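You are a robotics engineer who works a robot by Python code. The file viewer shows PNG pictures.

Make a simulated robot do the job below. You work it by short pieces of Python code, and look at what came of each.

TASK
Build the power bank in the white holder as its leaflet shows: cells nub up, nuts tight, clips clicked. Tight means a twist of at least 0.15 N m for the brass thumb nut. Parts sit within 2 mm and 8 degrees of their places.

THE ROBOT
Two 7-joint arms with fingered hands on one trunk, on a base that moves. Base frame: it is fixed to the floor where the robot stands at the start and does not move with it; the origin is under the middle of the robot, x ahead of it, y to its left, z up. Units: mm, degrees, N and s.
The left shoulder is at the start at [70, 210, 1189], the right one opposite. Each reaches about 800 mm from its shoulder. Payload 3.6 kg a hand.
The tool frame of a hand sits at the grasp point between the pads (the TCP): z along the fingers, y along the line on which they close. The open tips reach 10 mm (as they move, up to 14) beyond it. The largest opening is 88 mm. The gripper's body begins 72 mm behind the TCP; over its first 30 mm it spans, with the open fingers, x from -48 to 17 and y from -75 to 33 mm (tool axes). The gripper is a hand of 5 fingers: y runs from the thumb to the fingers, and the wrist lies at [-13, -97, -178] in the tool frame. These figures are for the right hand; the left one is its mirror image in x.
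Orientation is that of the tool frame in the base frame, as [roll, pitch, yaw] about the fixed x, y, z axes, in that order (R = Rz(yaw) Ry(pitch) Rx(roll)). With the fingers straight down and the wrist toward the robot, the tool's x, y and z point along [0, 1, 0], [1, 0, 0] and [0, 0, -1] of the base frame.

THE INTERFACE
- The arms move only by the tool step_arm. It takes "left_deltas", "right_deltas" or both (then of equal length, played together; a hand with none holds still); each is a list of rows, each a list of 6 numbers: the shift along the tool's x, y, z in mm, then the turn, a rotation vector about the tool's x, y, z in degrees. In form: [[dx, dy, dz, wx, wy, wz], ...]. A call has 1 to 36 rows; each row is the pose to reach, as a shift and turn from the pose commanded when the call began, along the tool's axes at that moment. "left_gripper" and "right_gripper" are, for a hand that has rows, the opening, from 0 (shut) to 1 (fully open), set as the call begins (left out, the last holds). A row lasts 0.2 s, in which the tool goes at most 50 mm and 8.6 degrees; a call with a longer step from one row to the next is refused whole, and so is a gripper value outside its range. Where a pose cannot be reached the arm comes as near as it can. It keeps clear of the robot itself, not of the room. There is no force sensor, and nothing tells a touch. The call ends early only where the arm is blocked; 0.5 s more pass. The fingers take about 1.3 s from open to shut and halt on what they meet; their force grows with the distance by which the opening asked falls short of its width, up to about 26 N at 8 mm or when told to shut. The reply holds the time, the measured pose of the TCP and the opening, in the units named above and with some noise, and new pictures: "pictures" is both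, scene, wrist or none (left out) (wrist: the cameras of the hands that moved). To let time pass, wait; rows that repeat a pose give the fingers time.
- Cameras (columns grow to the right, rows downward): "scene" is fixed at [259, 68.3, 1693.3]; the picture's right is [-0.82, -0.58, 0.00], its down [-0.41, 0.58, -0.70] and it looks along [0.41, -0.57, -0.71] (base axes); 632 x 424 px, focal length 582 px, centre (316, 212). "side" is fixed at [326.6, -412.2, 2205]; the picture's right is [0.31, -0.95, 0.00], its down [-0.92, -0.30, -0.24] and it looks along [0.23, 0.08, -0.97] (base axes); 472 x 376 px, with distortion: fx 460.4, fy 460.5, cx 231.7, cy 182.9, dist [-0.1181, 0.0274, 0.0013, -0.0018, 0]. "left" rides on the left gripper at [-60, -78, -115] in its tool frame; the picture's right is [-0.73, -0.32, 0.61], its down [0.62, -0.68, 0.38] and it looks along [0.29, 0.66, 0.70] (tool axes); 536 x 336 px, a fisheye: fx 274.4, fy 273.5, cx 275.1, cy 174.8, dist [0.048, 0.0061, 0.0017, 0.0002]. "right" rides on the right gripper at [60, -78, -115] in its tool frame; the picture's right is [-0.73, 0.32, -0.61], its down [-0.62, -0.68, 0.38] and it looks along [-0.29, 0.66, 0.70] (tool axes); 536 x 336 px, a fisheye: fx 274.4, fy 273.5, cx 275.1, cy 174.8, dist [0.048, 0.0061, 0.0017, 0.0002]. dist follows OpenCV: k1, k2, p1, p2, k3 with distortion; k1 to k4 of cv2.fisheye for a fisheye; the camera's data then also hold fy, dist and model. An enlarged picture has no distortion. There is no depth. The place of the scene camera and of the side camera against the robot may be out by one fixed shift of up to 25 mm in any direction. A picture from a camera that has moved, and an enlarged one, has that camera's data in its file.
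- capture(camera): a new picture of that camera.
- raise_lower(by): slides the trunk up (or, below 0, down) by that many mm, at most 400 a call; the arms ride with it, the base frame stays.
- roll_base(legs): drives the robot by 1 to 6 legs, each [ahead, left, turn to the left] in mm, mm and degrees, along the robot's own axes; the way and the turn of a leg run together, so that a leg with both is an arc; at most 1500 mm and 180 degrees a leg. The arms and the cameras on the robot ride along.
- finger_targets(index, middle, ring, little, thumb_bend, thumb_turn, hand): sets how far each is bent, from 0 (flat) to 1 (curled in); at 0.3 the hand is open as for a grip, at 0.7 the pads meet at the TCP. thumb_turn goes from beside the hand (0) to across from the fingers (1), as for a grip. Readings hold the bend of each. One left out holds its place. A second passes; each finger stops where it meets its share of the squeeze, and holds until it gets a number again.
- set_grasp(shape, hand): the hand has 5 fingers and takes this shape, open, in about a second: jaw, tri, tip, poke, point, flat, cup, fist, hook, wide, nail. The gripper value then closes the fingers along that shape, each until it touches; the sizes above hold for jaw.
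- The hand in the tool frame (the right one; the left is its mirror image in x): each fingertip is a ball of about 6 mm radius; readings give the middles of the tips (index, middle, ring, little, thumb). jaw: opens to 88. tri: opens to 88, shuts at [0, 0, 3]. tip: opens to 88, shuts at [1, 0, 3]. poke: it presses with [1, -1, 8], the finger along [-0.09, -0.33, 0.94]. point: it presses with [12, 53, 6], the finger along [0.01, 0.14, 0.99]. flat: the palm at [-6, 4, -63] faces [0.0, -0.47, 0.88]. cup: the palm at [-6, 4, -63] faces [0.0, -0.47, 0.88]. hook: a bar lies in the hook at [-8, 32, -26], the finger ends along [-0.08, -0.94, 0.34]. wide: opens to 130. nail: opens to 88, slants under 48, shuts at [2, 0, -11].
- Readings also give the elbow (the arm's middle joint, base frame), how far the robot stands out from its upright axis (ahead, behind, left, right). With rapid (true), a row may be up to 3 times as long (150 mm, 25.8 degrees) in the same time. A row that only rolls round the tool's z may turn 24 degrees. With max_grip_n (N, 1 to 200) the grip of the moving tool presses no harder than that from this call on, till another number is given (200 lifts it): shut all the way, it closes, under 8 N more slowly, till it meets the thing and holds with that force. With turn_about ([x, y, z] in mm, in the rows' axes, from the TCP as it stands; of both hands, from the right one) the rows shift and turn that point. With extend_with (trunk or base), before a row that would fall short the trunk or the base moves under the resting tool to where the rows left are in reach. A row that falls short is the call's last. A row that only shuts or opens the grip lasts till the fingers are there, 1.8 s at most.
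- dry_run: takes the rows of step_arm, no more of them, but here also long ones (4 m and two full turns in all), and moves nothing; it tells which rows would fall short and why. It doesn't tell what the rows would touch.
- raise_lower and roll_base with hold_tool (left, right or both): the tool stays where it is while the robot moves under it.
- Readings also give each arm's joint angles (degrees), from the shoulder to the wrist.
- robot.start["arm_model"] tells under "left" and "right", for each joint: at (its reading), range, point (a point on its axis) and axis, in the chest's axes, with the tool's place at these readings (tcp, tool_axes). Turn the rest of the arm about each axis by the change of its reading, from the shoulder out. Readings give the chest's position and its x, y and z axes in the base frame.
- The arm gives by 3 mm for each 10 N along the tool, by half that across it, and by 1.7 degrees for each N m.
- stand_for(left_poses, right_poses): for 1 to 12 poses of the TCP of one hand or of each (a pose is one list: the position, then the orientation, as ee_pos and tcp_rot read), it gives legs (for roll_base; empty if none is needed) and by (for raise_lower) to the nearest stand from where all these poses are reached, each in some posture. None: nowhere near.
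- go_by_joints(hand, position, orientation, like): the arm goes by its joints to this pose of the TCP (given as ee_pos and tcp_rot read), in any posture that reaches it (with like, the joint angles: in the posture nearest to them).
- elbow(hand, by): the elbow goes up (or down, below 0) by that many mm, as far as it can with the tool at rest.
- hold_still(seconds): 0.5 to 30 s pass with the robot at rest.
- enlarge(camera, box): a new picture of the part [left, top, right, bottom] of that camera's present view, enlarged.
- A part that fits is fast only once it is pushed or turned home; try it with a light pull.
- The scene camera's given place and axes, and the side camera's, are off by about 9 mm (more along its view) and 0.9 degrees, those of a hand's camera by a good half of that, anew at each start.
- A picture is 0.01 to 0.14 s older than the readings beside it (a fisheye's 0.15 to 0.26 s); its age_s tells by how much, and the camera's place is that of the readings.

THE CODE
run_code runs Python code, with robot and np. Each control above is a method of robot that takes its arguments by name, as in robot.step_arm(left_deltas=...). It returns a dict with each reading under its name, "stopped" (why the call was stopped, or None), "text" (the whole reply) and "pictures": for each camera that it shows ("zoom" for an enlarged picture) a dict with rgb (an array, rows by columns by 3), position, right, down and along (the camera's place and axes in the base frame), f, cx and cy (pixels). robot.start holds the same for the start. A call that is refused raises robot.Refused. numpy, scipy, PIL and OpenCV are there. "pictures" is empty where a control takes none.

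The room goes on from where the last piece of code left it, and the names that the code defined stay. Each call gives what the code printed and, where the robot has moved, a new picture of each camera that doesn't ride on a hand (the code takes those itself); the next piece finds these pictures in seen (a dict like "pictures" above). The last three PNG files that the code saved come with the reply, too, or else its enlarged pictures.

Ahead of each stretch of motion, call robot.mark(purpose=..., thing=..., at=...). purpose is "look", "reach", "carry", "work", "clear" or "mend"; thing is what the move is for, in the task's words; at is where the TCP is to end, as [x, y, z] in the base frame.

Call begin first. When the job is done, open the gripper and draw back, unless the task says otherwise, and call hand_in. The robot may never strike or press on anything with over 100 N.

Request:
begin()

```text
The code runs in /workdir/runs/start0.
time: 0.0
left_ee_pos: [434.6, -6.6, 1128.1]
left_tcp_rot: [-180.0, 0.1, 90.1]
left_opening: 87.4
left_shape: jaw
left_bend: [0.3, 0.3, 0.3, 0.3, 0.3, 0.97]
left_fingertips: [[-5.0, 48.9, 1.8], [9.5, 50.3, 3.0], [22.9, 50.6, -0.5], [36.2, 48.2, -15.5], [0.1, -49.5, 1.5]]
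left_joint angles: [128.7, 20.6, -104.6, 118.8, 84.5, -77.0, 98.7]
left_elbow: [304.9, 291.8, 1371.1]
right_ee_pos: [347.6, -450.8, 1211.0]
right_tcp_rot: [-179.8, -0.1, 90.0]
right_opening: 87.5
right_shape: jaw
right_bend: [0.3, 0.3, 0.3, 0.3, 0.3, 0.97]
right_fingertips: [[5.0, 49.2, 2.4], [-9.2, 49.6, 3.0], [-23.2, 49.6, 0.0], [-35.7, 47.7, -15.9], [-0.1, -49.7, 0.5]]
right_joint angles: [57.9, 115.6, -29.3, 115.7, 109.4, -74.6, 12.0]
right_elbow: [-17.8, -494.6, 1273.0]
trunk travel left (down, up): [-725.0, 215.0]
robot x, y, heading: [2.3, -1.5, -0.3]
stands out: [500.0, 267.0, 352.0, 563.0]
chest position: [1.9, -1.6, 1188.7]
chest axes: [[1.0, 0.0, -0.0016], [0.0, 1.0, 0.0015], [0.0016, -0.0015, 1.0]]
at 0 s; pictures: scene, side
```

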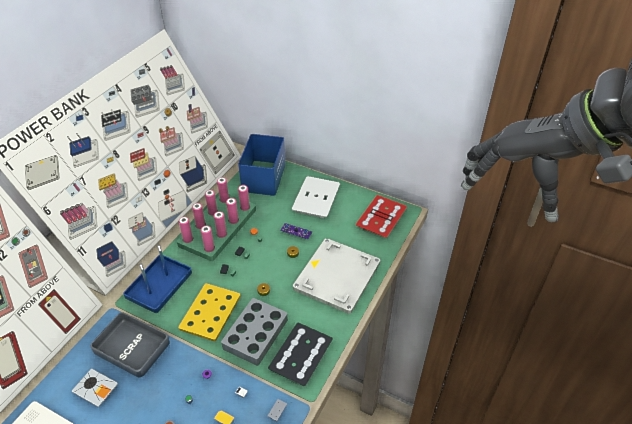

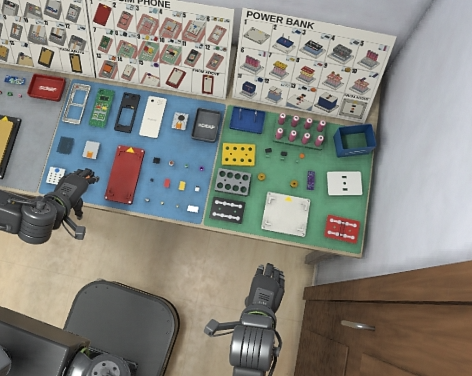

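```python
from PIL import Image
import cv2, json
print(robot.start.keys())
for k,v in robot.start['pictures'].items():
    print(k,{a:b for a,b in v.items() if a!='rgb'})
print(robot.start['arm_model'])
def save(p,name,scale=1):
    im=Image.fromarray(p['rgb'] if isinstance(p,dict) else p)
    if scale!=1: im=im.resize((int(im.width*scale),int(im.height*scale)),Image.LANCZOS)
    im.save(name)
r=robot.enlarge(camera='side',box=[230,5,395,125]); save(r['pictures']['zoom'],'a.png'); print(r['pictures']['zoom']['rgb'].shape, r['text'])
r=robot.enlarge(camera='scene',box=[0,25,245,300]); save(r['pictures']['zoom'],'b.png')
r=robot.enlarge(camera='side',box=[200,100,385,255]); save(r['pictures']['zoom'],'c.png')
```

```text
dict_keys(['stopped', 'text', 'time', 'left_ee_pos', 'left_tcp_rot', 'left_opening', 'left_shape', 'left_bend', 'left_fingertips', 'left_joint angles', 'left_elbow', 'right_ee_pos', 'right_tcp_rot', 'right_opening', 'right_shape', 'right_bend', 'right_fingertips', 'right_joint angles', 'right_elbow', 'trunk travel left (down, up)', 'robot x, y, heading', 'stands out', 'chest position', 'chest axes', 'pictures', 'arm_model'])
scene {'position': array([ 259. ,   68.3, 1693.3]), 'right': array([-0.8154, -0.579 ,  0.    ]), 'down': array([-0.4113,  0.5792, -0.7038]), 'along': array([ 0.4075, -0.5738, -0.7104]), 'f': 582.5, 'cx': 316.0, 'cy': 212.0, 'age_s': 0.098}
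right {'position': array([ 269. , -390.9, 1326.3]), 'right': array([ 0.3232, -0.7256,  0.6074]), 'down': array([-0.6806, -0.6242, -0.3836]), 'along': array([ 0.6576, -0.2894, -0.6955]), 'f': 274.4, 'cx': 275.1, 'cy': 174.8, 'fy': 273.5, 'dist': array([0.048 , 0.0061, 0.0017, 0.0002]), 'model': 'fisheye', 'age_s': 0.223}
left {'position': array([ 356.5,  -66.3, 1242.6]), 'right': array([-0.3213, -0.7261, -0.6079]), 'down': array([-0.6826,  0.6225, -0.3828]), 'along': array([ 0.6563,  0.2919, -0.6958]), 'f': 274.4, 'cx': 275.1, 'cy': 174.8, 'fy': 273.5, 'dist': array([0.048 , 0.0061, 0.0017, 0.0002]), 'model': 'fisheye', 'age_s': 0.194}
side {'position': array([ 326.6, -412.2, 2205. ]), 'right': array([ 0.3127, -0.9499,  0.    ]), 'down': array([-0.9219, -0.3035, -0.241 ]), 'along': array([ 0.2289,  0.0754, -0.9705]), 'f': 460.4, 'cx': 231.7, 'cy': 182.9, 'fy': 460.5, 'dist': array([-0.1181,  0.0274,  0.0013, -0.0018,  0.    ]), 'model': 'radial', 'age_s': 0.101}
{'left': {'at': [128.74, 20.64, -104.62, 118.79, 84.54, -76.96, 98.67], 'range': [[-66.0, 170.0], [-23.0, 147.0], [-147.0, 147.0], [2.0, 144.0], [-164.0, 164.0], [-81.0, 81.0], [-172.0, 172.0]], 'point': [[68.1, 144.1, 0.0], [68.1, 212.0, -0.1], [135.2, 244.5, 53.9], [304.0, 294.1, 180.3], [330.5, 200.6, 170.7], [334.5, 9.7, 118.1], [367.8, 9.7, 74.2]], 'axis': [[0.0, -1.0, 0.0015], [-0.627, 0.0011, 0.779], [-0.729, -0.3534, -0.5862], [0.5374, 0.235, -0.8099], [-0.0205, 0.9637, 0.2661], [-0.7882, 0.1482, -0.5974], [-0.6039, 0.0012, 0.7971]], 'slides': [False, False, False, False, False, False, False], 'tcp': [431.9, -3.2, -59.5], 'tool_axes': [[-0.0014, 1.0, -0.0026], [1.0, 0.0014, 0.0026], [0.0026, -0.0025, -1.0]]}, 'right': {'at': [57.92, 115.59, -29.28, 115.66, 109.36, -74.57, 11.97], 'range': [[-66.0, 170.0],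 [-23.0, 147.0], [-147.0, 147.0], [2.0, 144.0], [-164.0, 164.0], [-81.0, 81.0], [-172.0, 172.0]], 'point': [[68.1, -140.6, 0.5], [68.1, -208.6, 0.6], [34.3, -291.5, 21.7], [-20.0, -491.3, 85.9], [66.0, -498.9, 131.6], [246.6, -459.1, 202.2], [279.8, -459.2, 158.4]], 'axis': [[0.0, -1.0, 0.0015], [-0.5297, -0.0012, -0.8482], [-0.3664, -0.9016, 0.2301], [-0.4081, 0.378, 0.831], [0.9124, 0.2007, 0.3568], [0.1654, -0.978, 0.1271], [0.6037, -0.0015, -0.7972]], 'slides': [False, False, False, False, False, False, False], 'tcp': [343.9, -446.9, 24.6], 'tool_axes': [[-0.0001, 1.0, -0.002], [1.0, 0.0001, 0.0023], [0.0023, -0.002, -1.0]]}}
(376, 472, 3) 2.76 times; it has an f, cx and cy of its own
at 0 s; pictures: a.png, b.png, c.png
```

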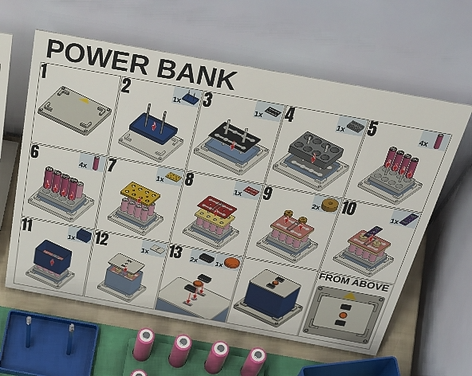

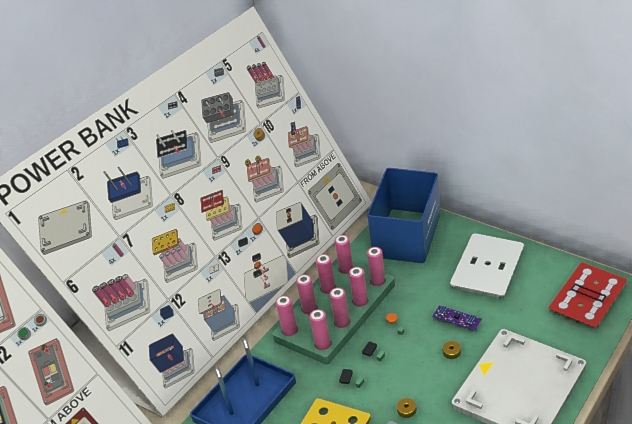

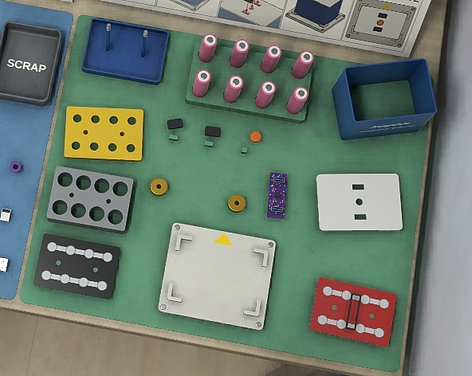

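```python
def zoom(cam,box,name,scale=2):
    r=robot.enlarge(camera=cam,box=box); p=r['pictures']['zoom']; save(p,name,scale); return p
zoom('side',[238,20,318,80],'a.png',2.5)
zoom('side',[305,30,385,92],'b.png',2.5)
zoom('side',[232,62,312,122],'c.png',2.5)
```

```text
at 0 s; pictures: a.png, b.png, c.png
```

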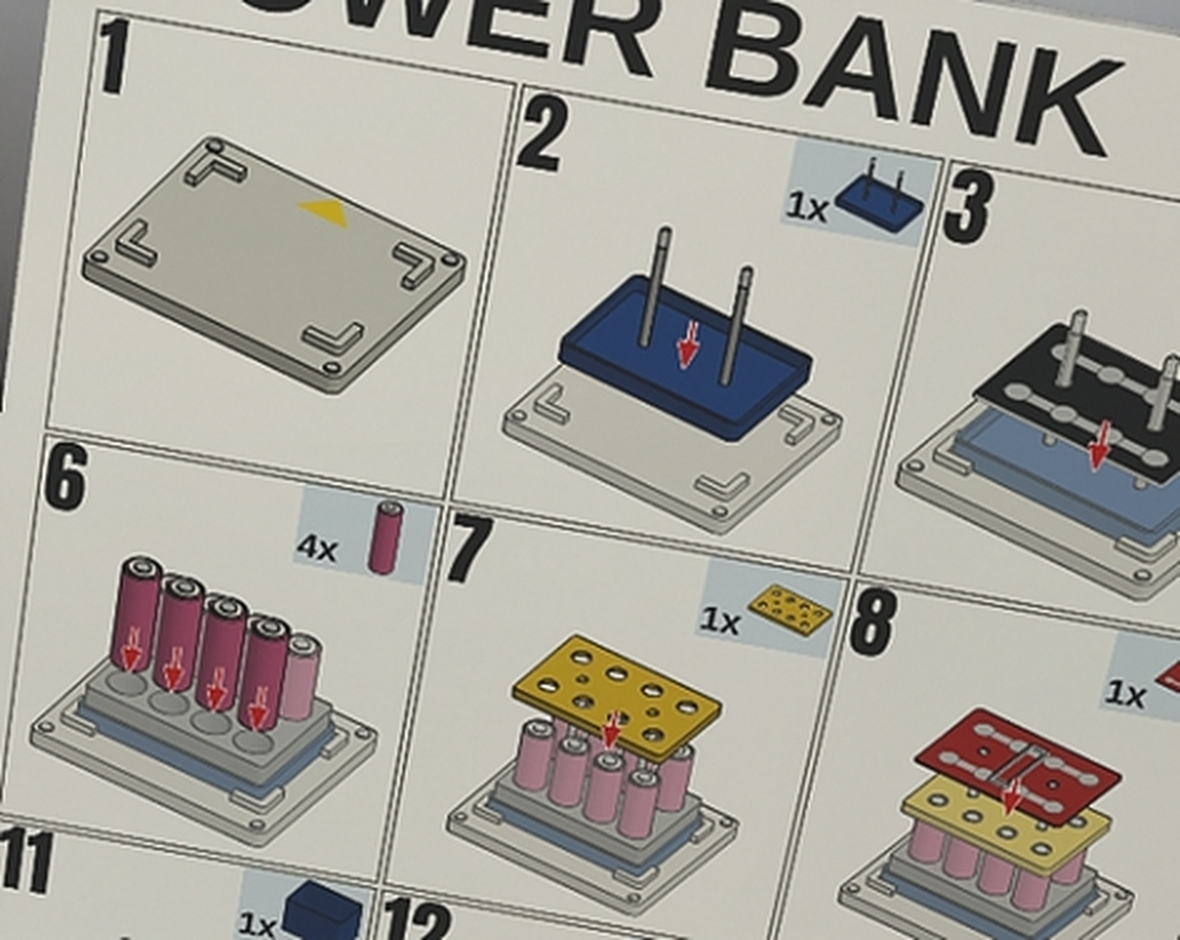

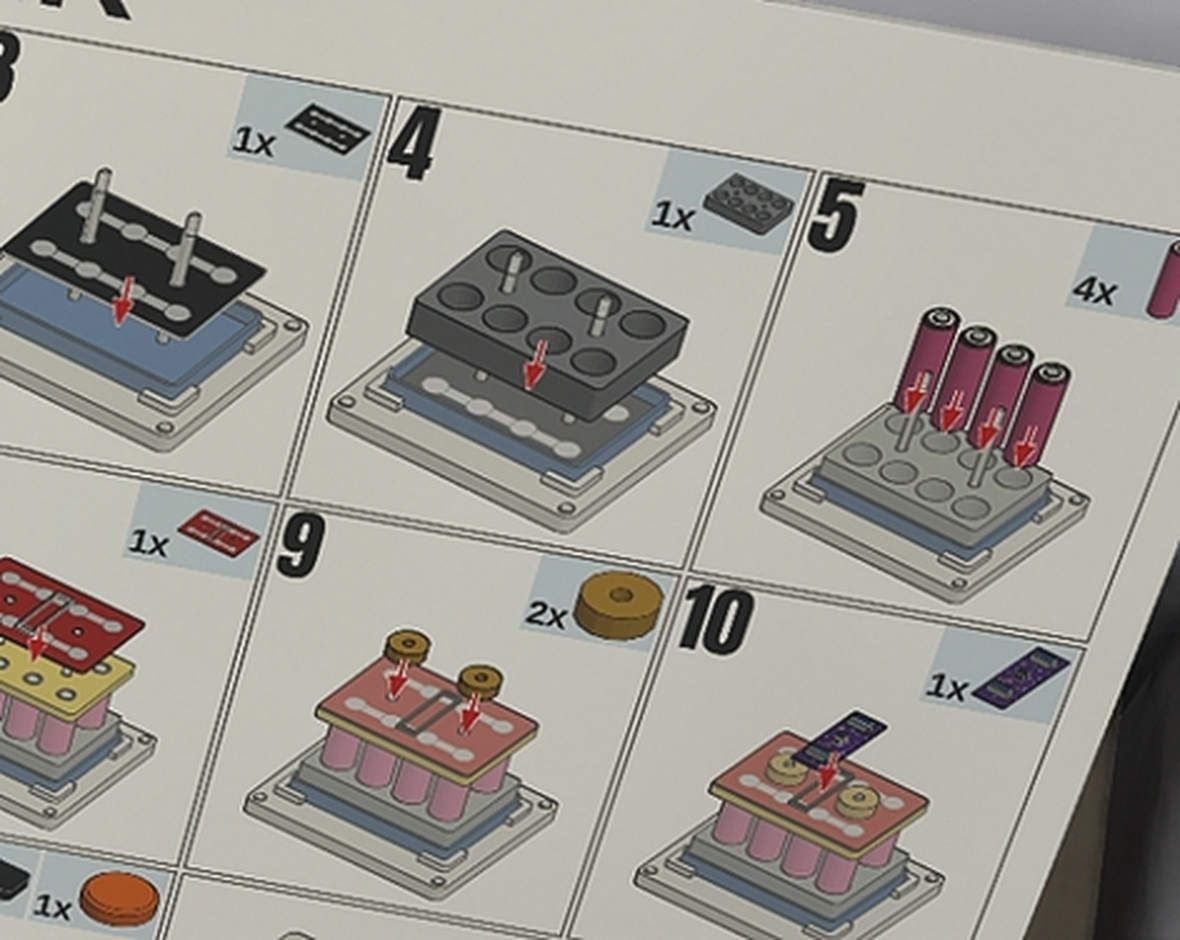

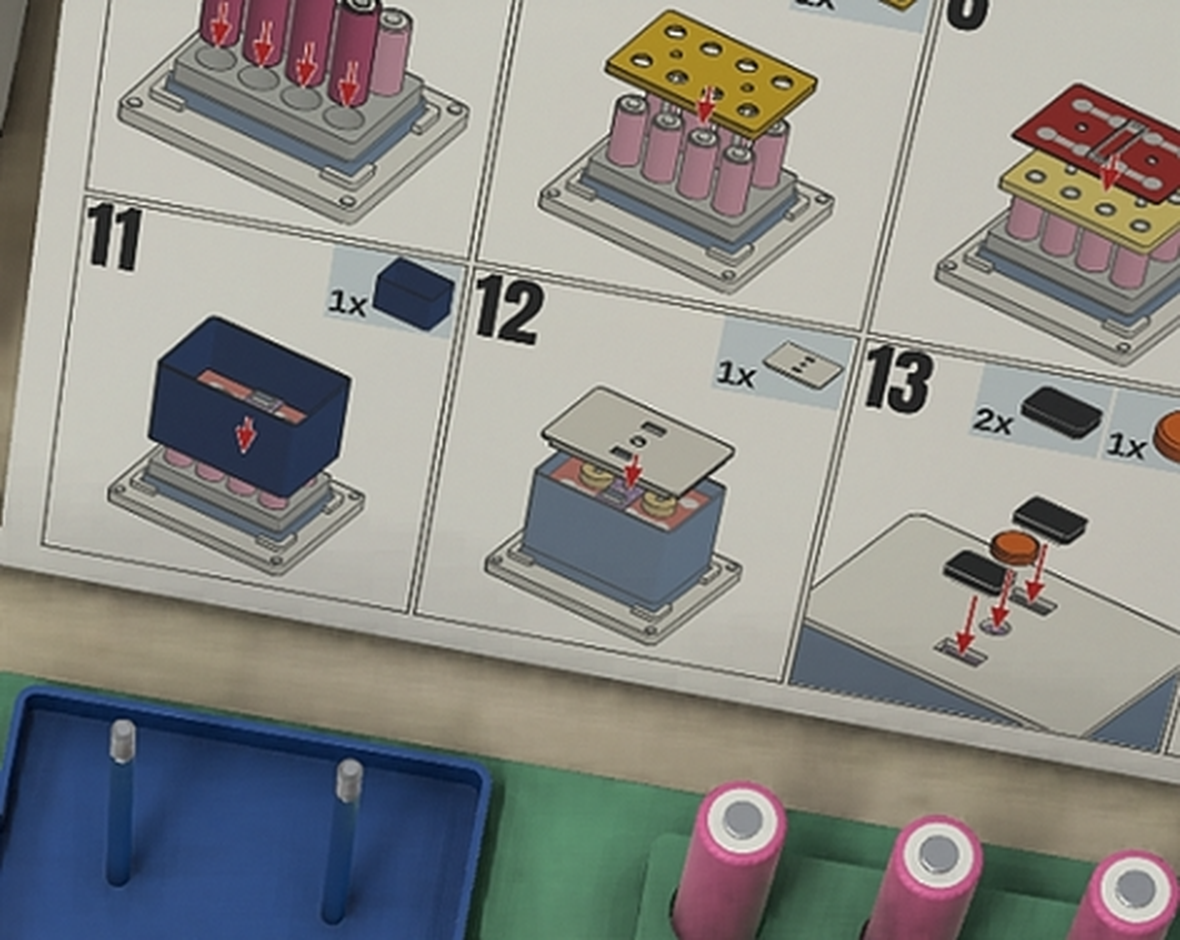

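```python
zoom('side',[300,62,380,122],'a.png',2.5)
zoom('scene',[15,105,135,195],'b.png',2)
zoom('scene',[100,45,210,150],'c.png',2)
```

```text
at 0 s; pictures: a.png, b.png, c.png
```

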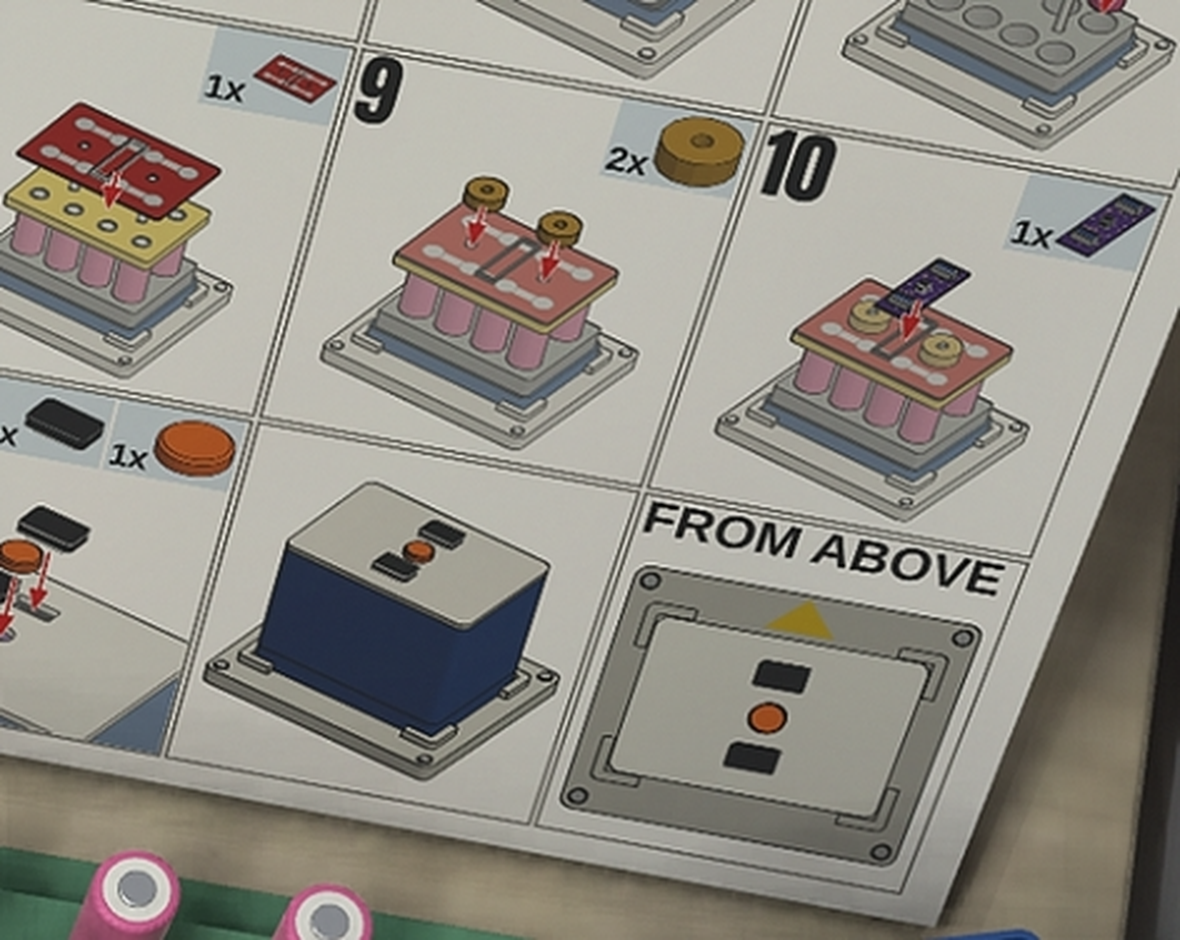

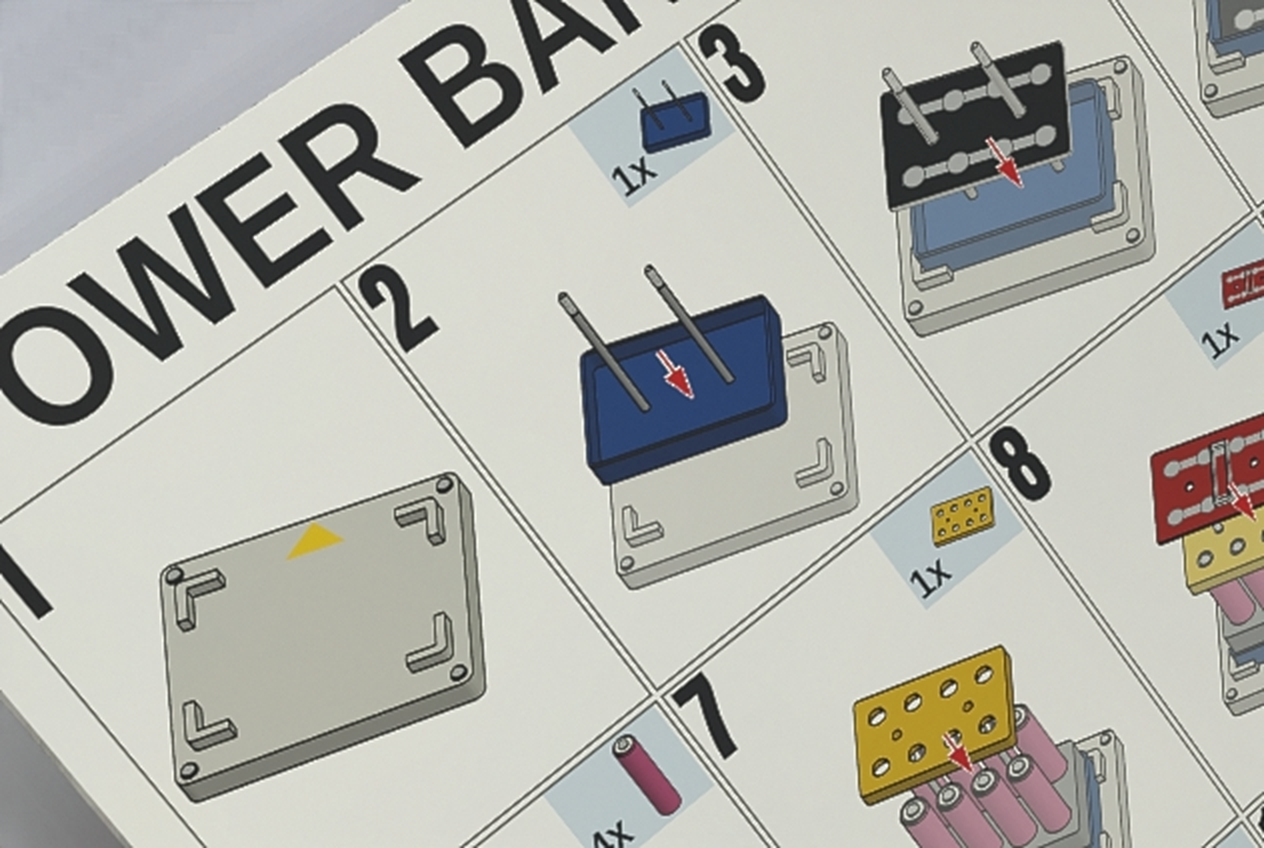

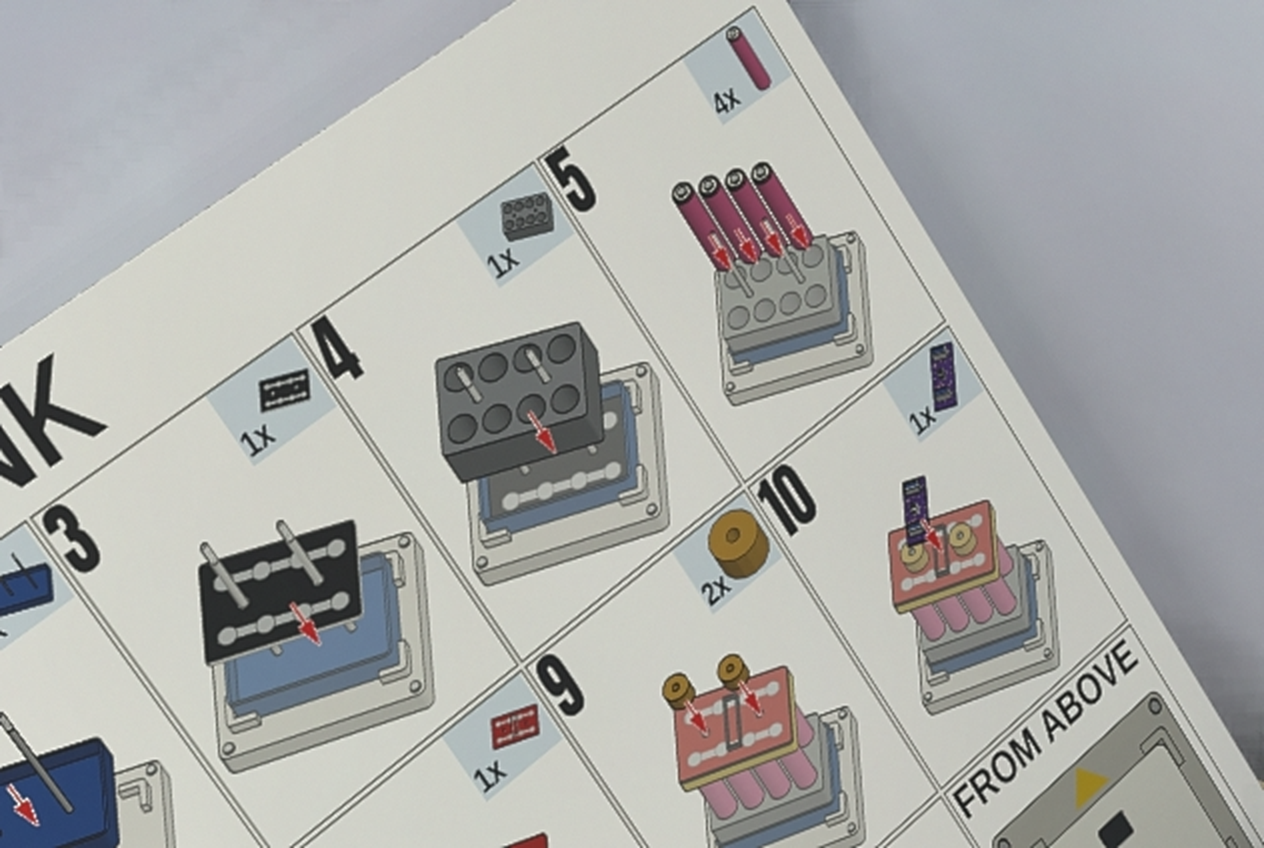

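```python
Z={}
Z['s1']=zoom('side',[210,100,300,172],'a.png',2.5)
Z['s2']=zoom('side',[285,110,380,186],'b.png',2.5)
Z['s3']=zoom('side',[205,160,300,236],'c.png',2.5)
```

```text
at 0 s; pictures: a.png, b.png, c.png
```

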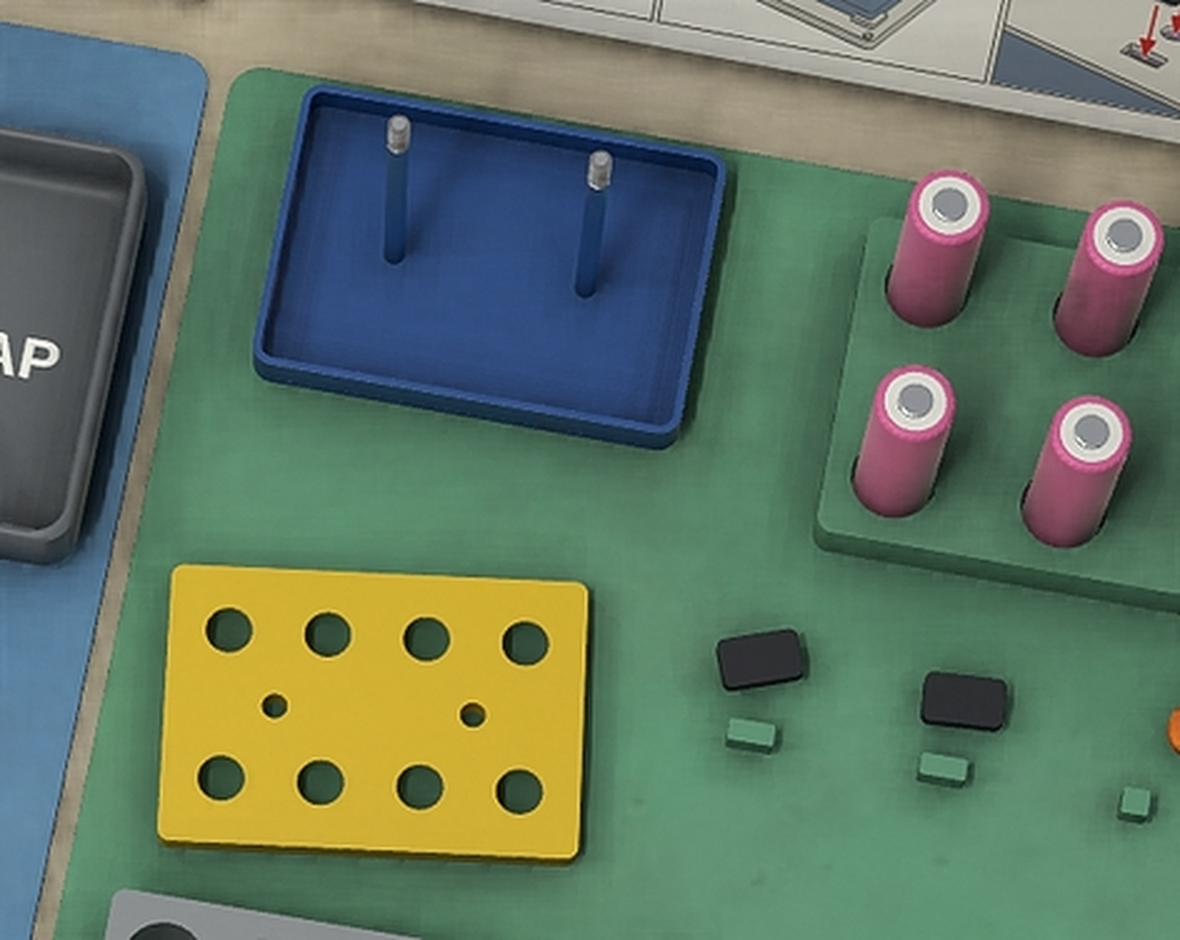

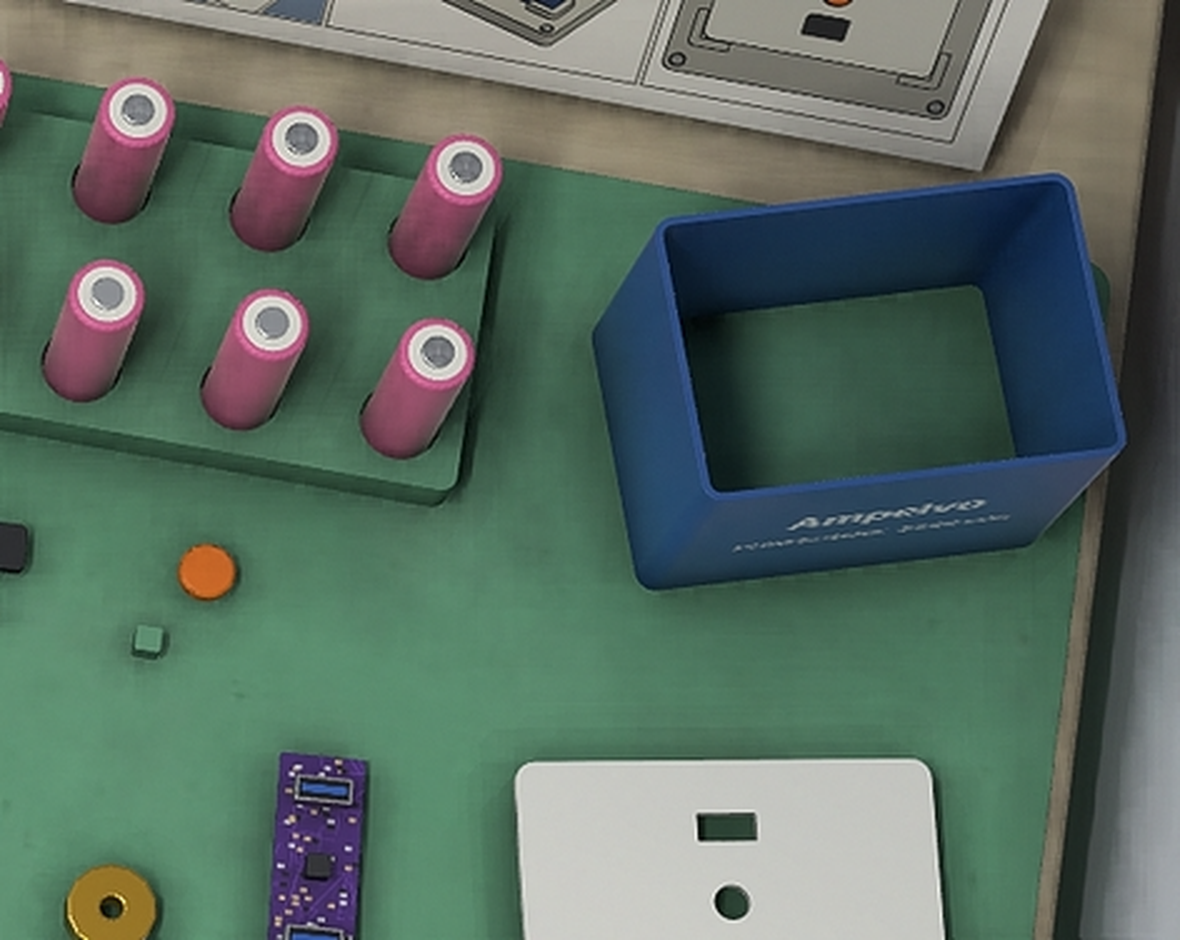

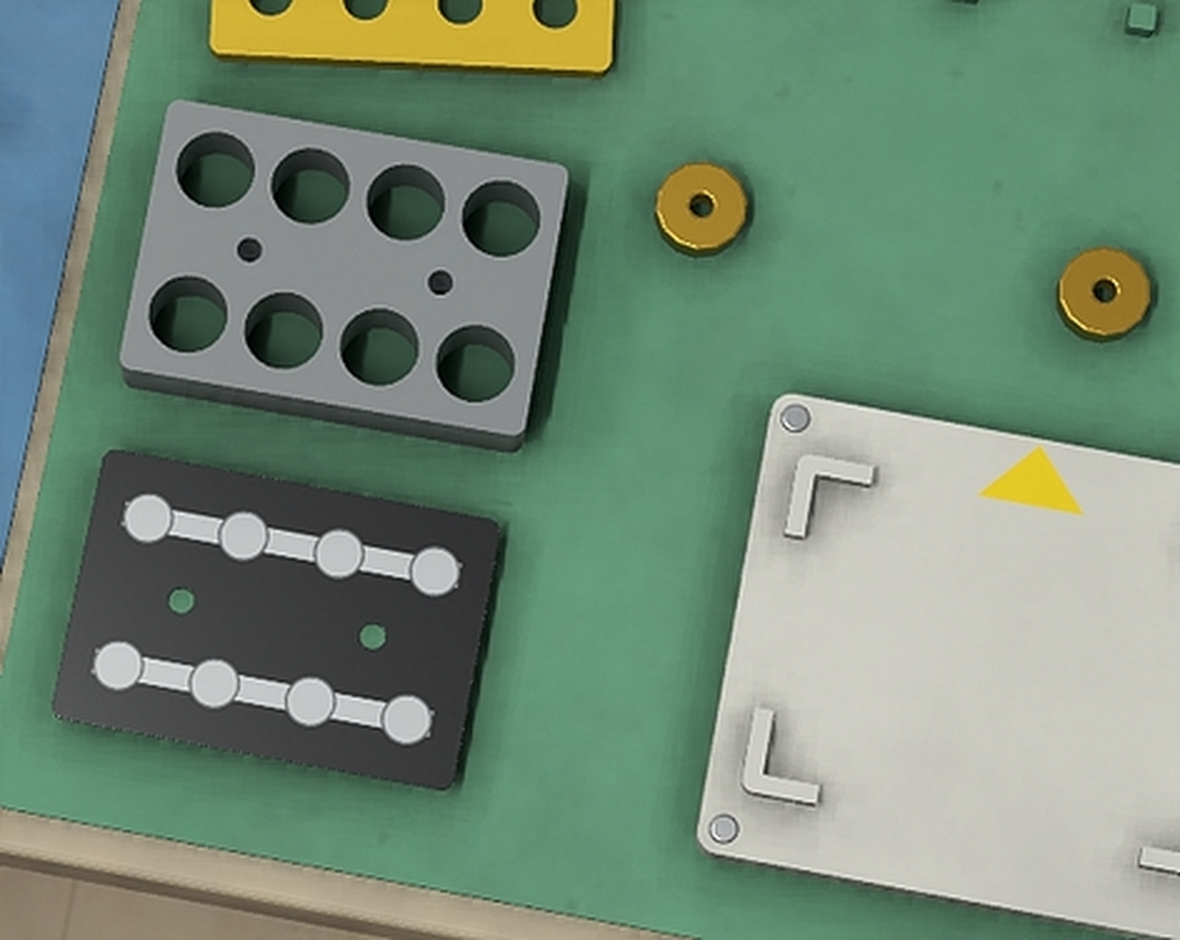

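```python
Z['c1']=zoom('scene',[115,235,255,345],'a.png',2)
Z['c2']=zoom('scene',[165,125,315,265],'b.png',2)
Z['c3']=zoom('scene',[270,170,420,320],'c.png',2)
```

```text
at 0 s; pictures: a.png, b.png, c.png
```

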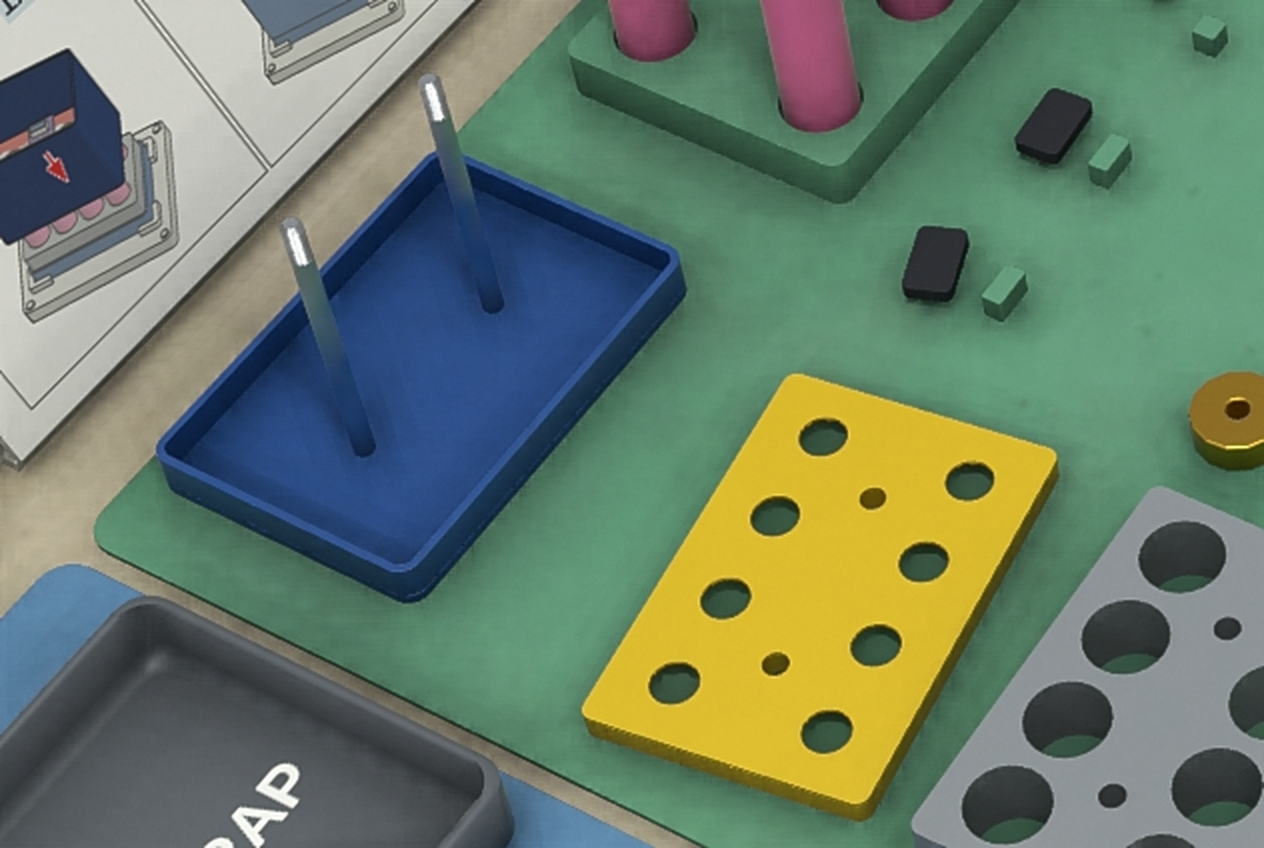

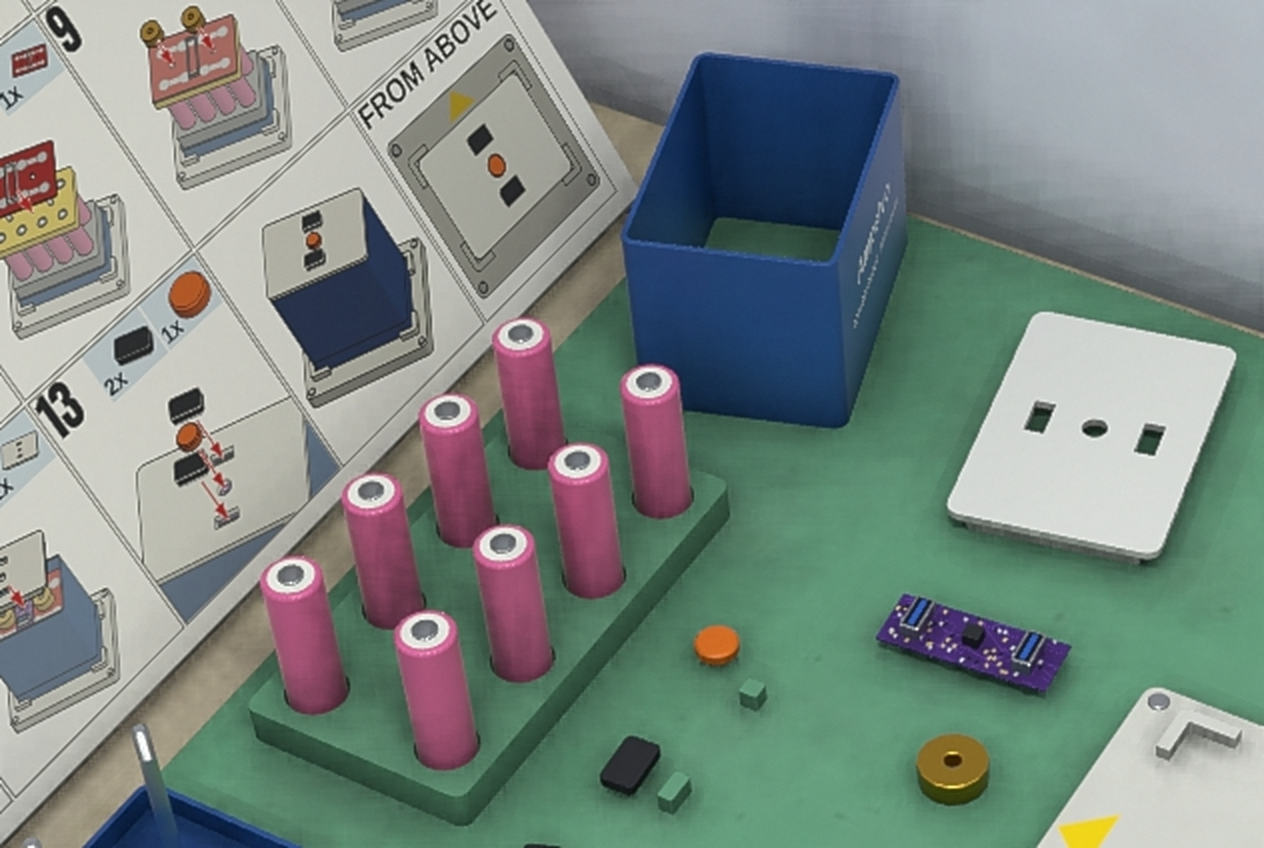

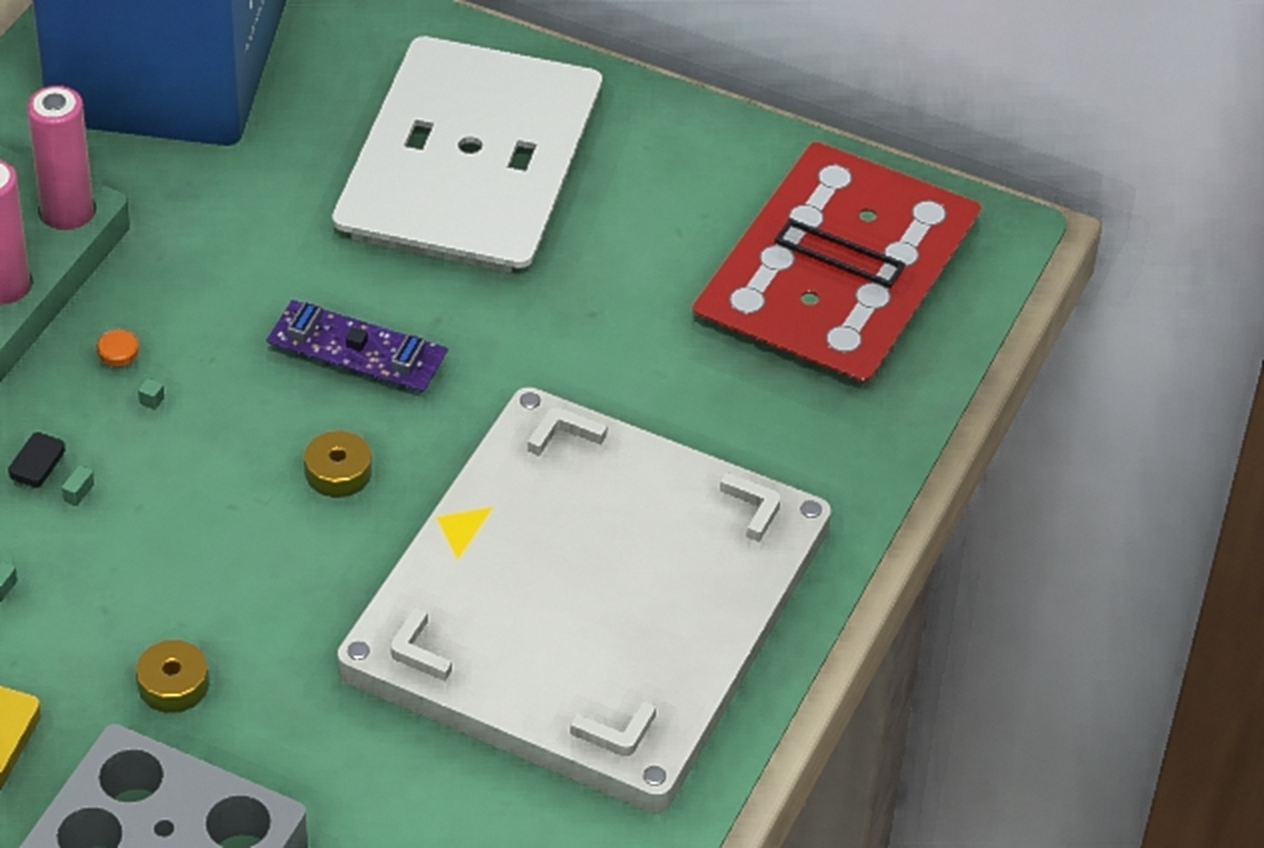

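```python
Z['s4']=zoom('side',[280,170,375,246],'a.png',2.5)
Z['c4']=zoom('scene',[205,280,350,390],'b.png',2)
Z['c5']=zoom('scene',[210,215,320,300],'c.png',2)
```

```text
at 0 s; pictures: a.png, b.png, c.png
```

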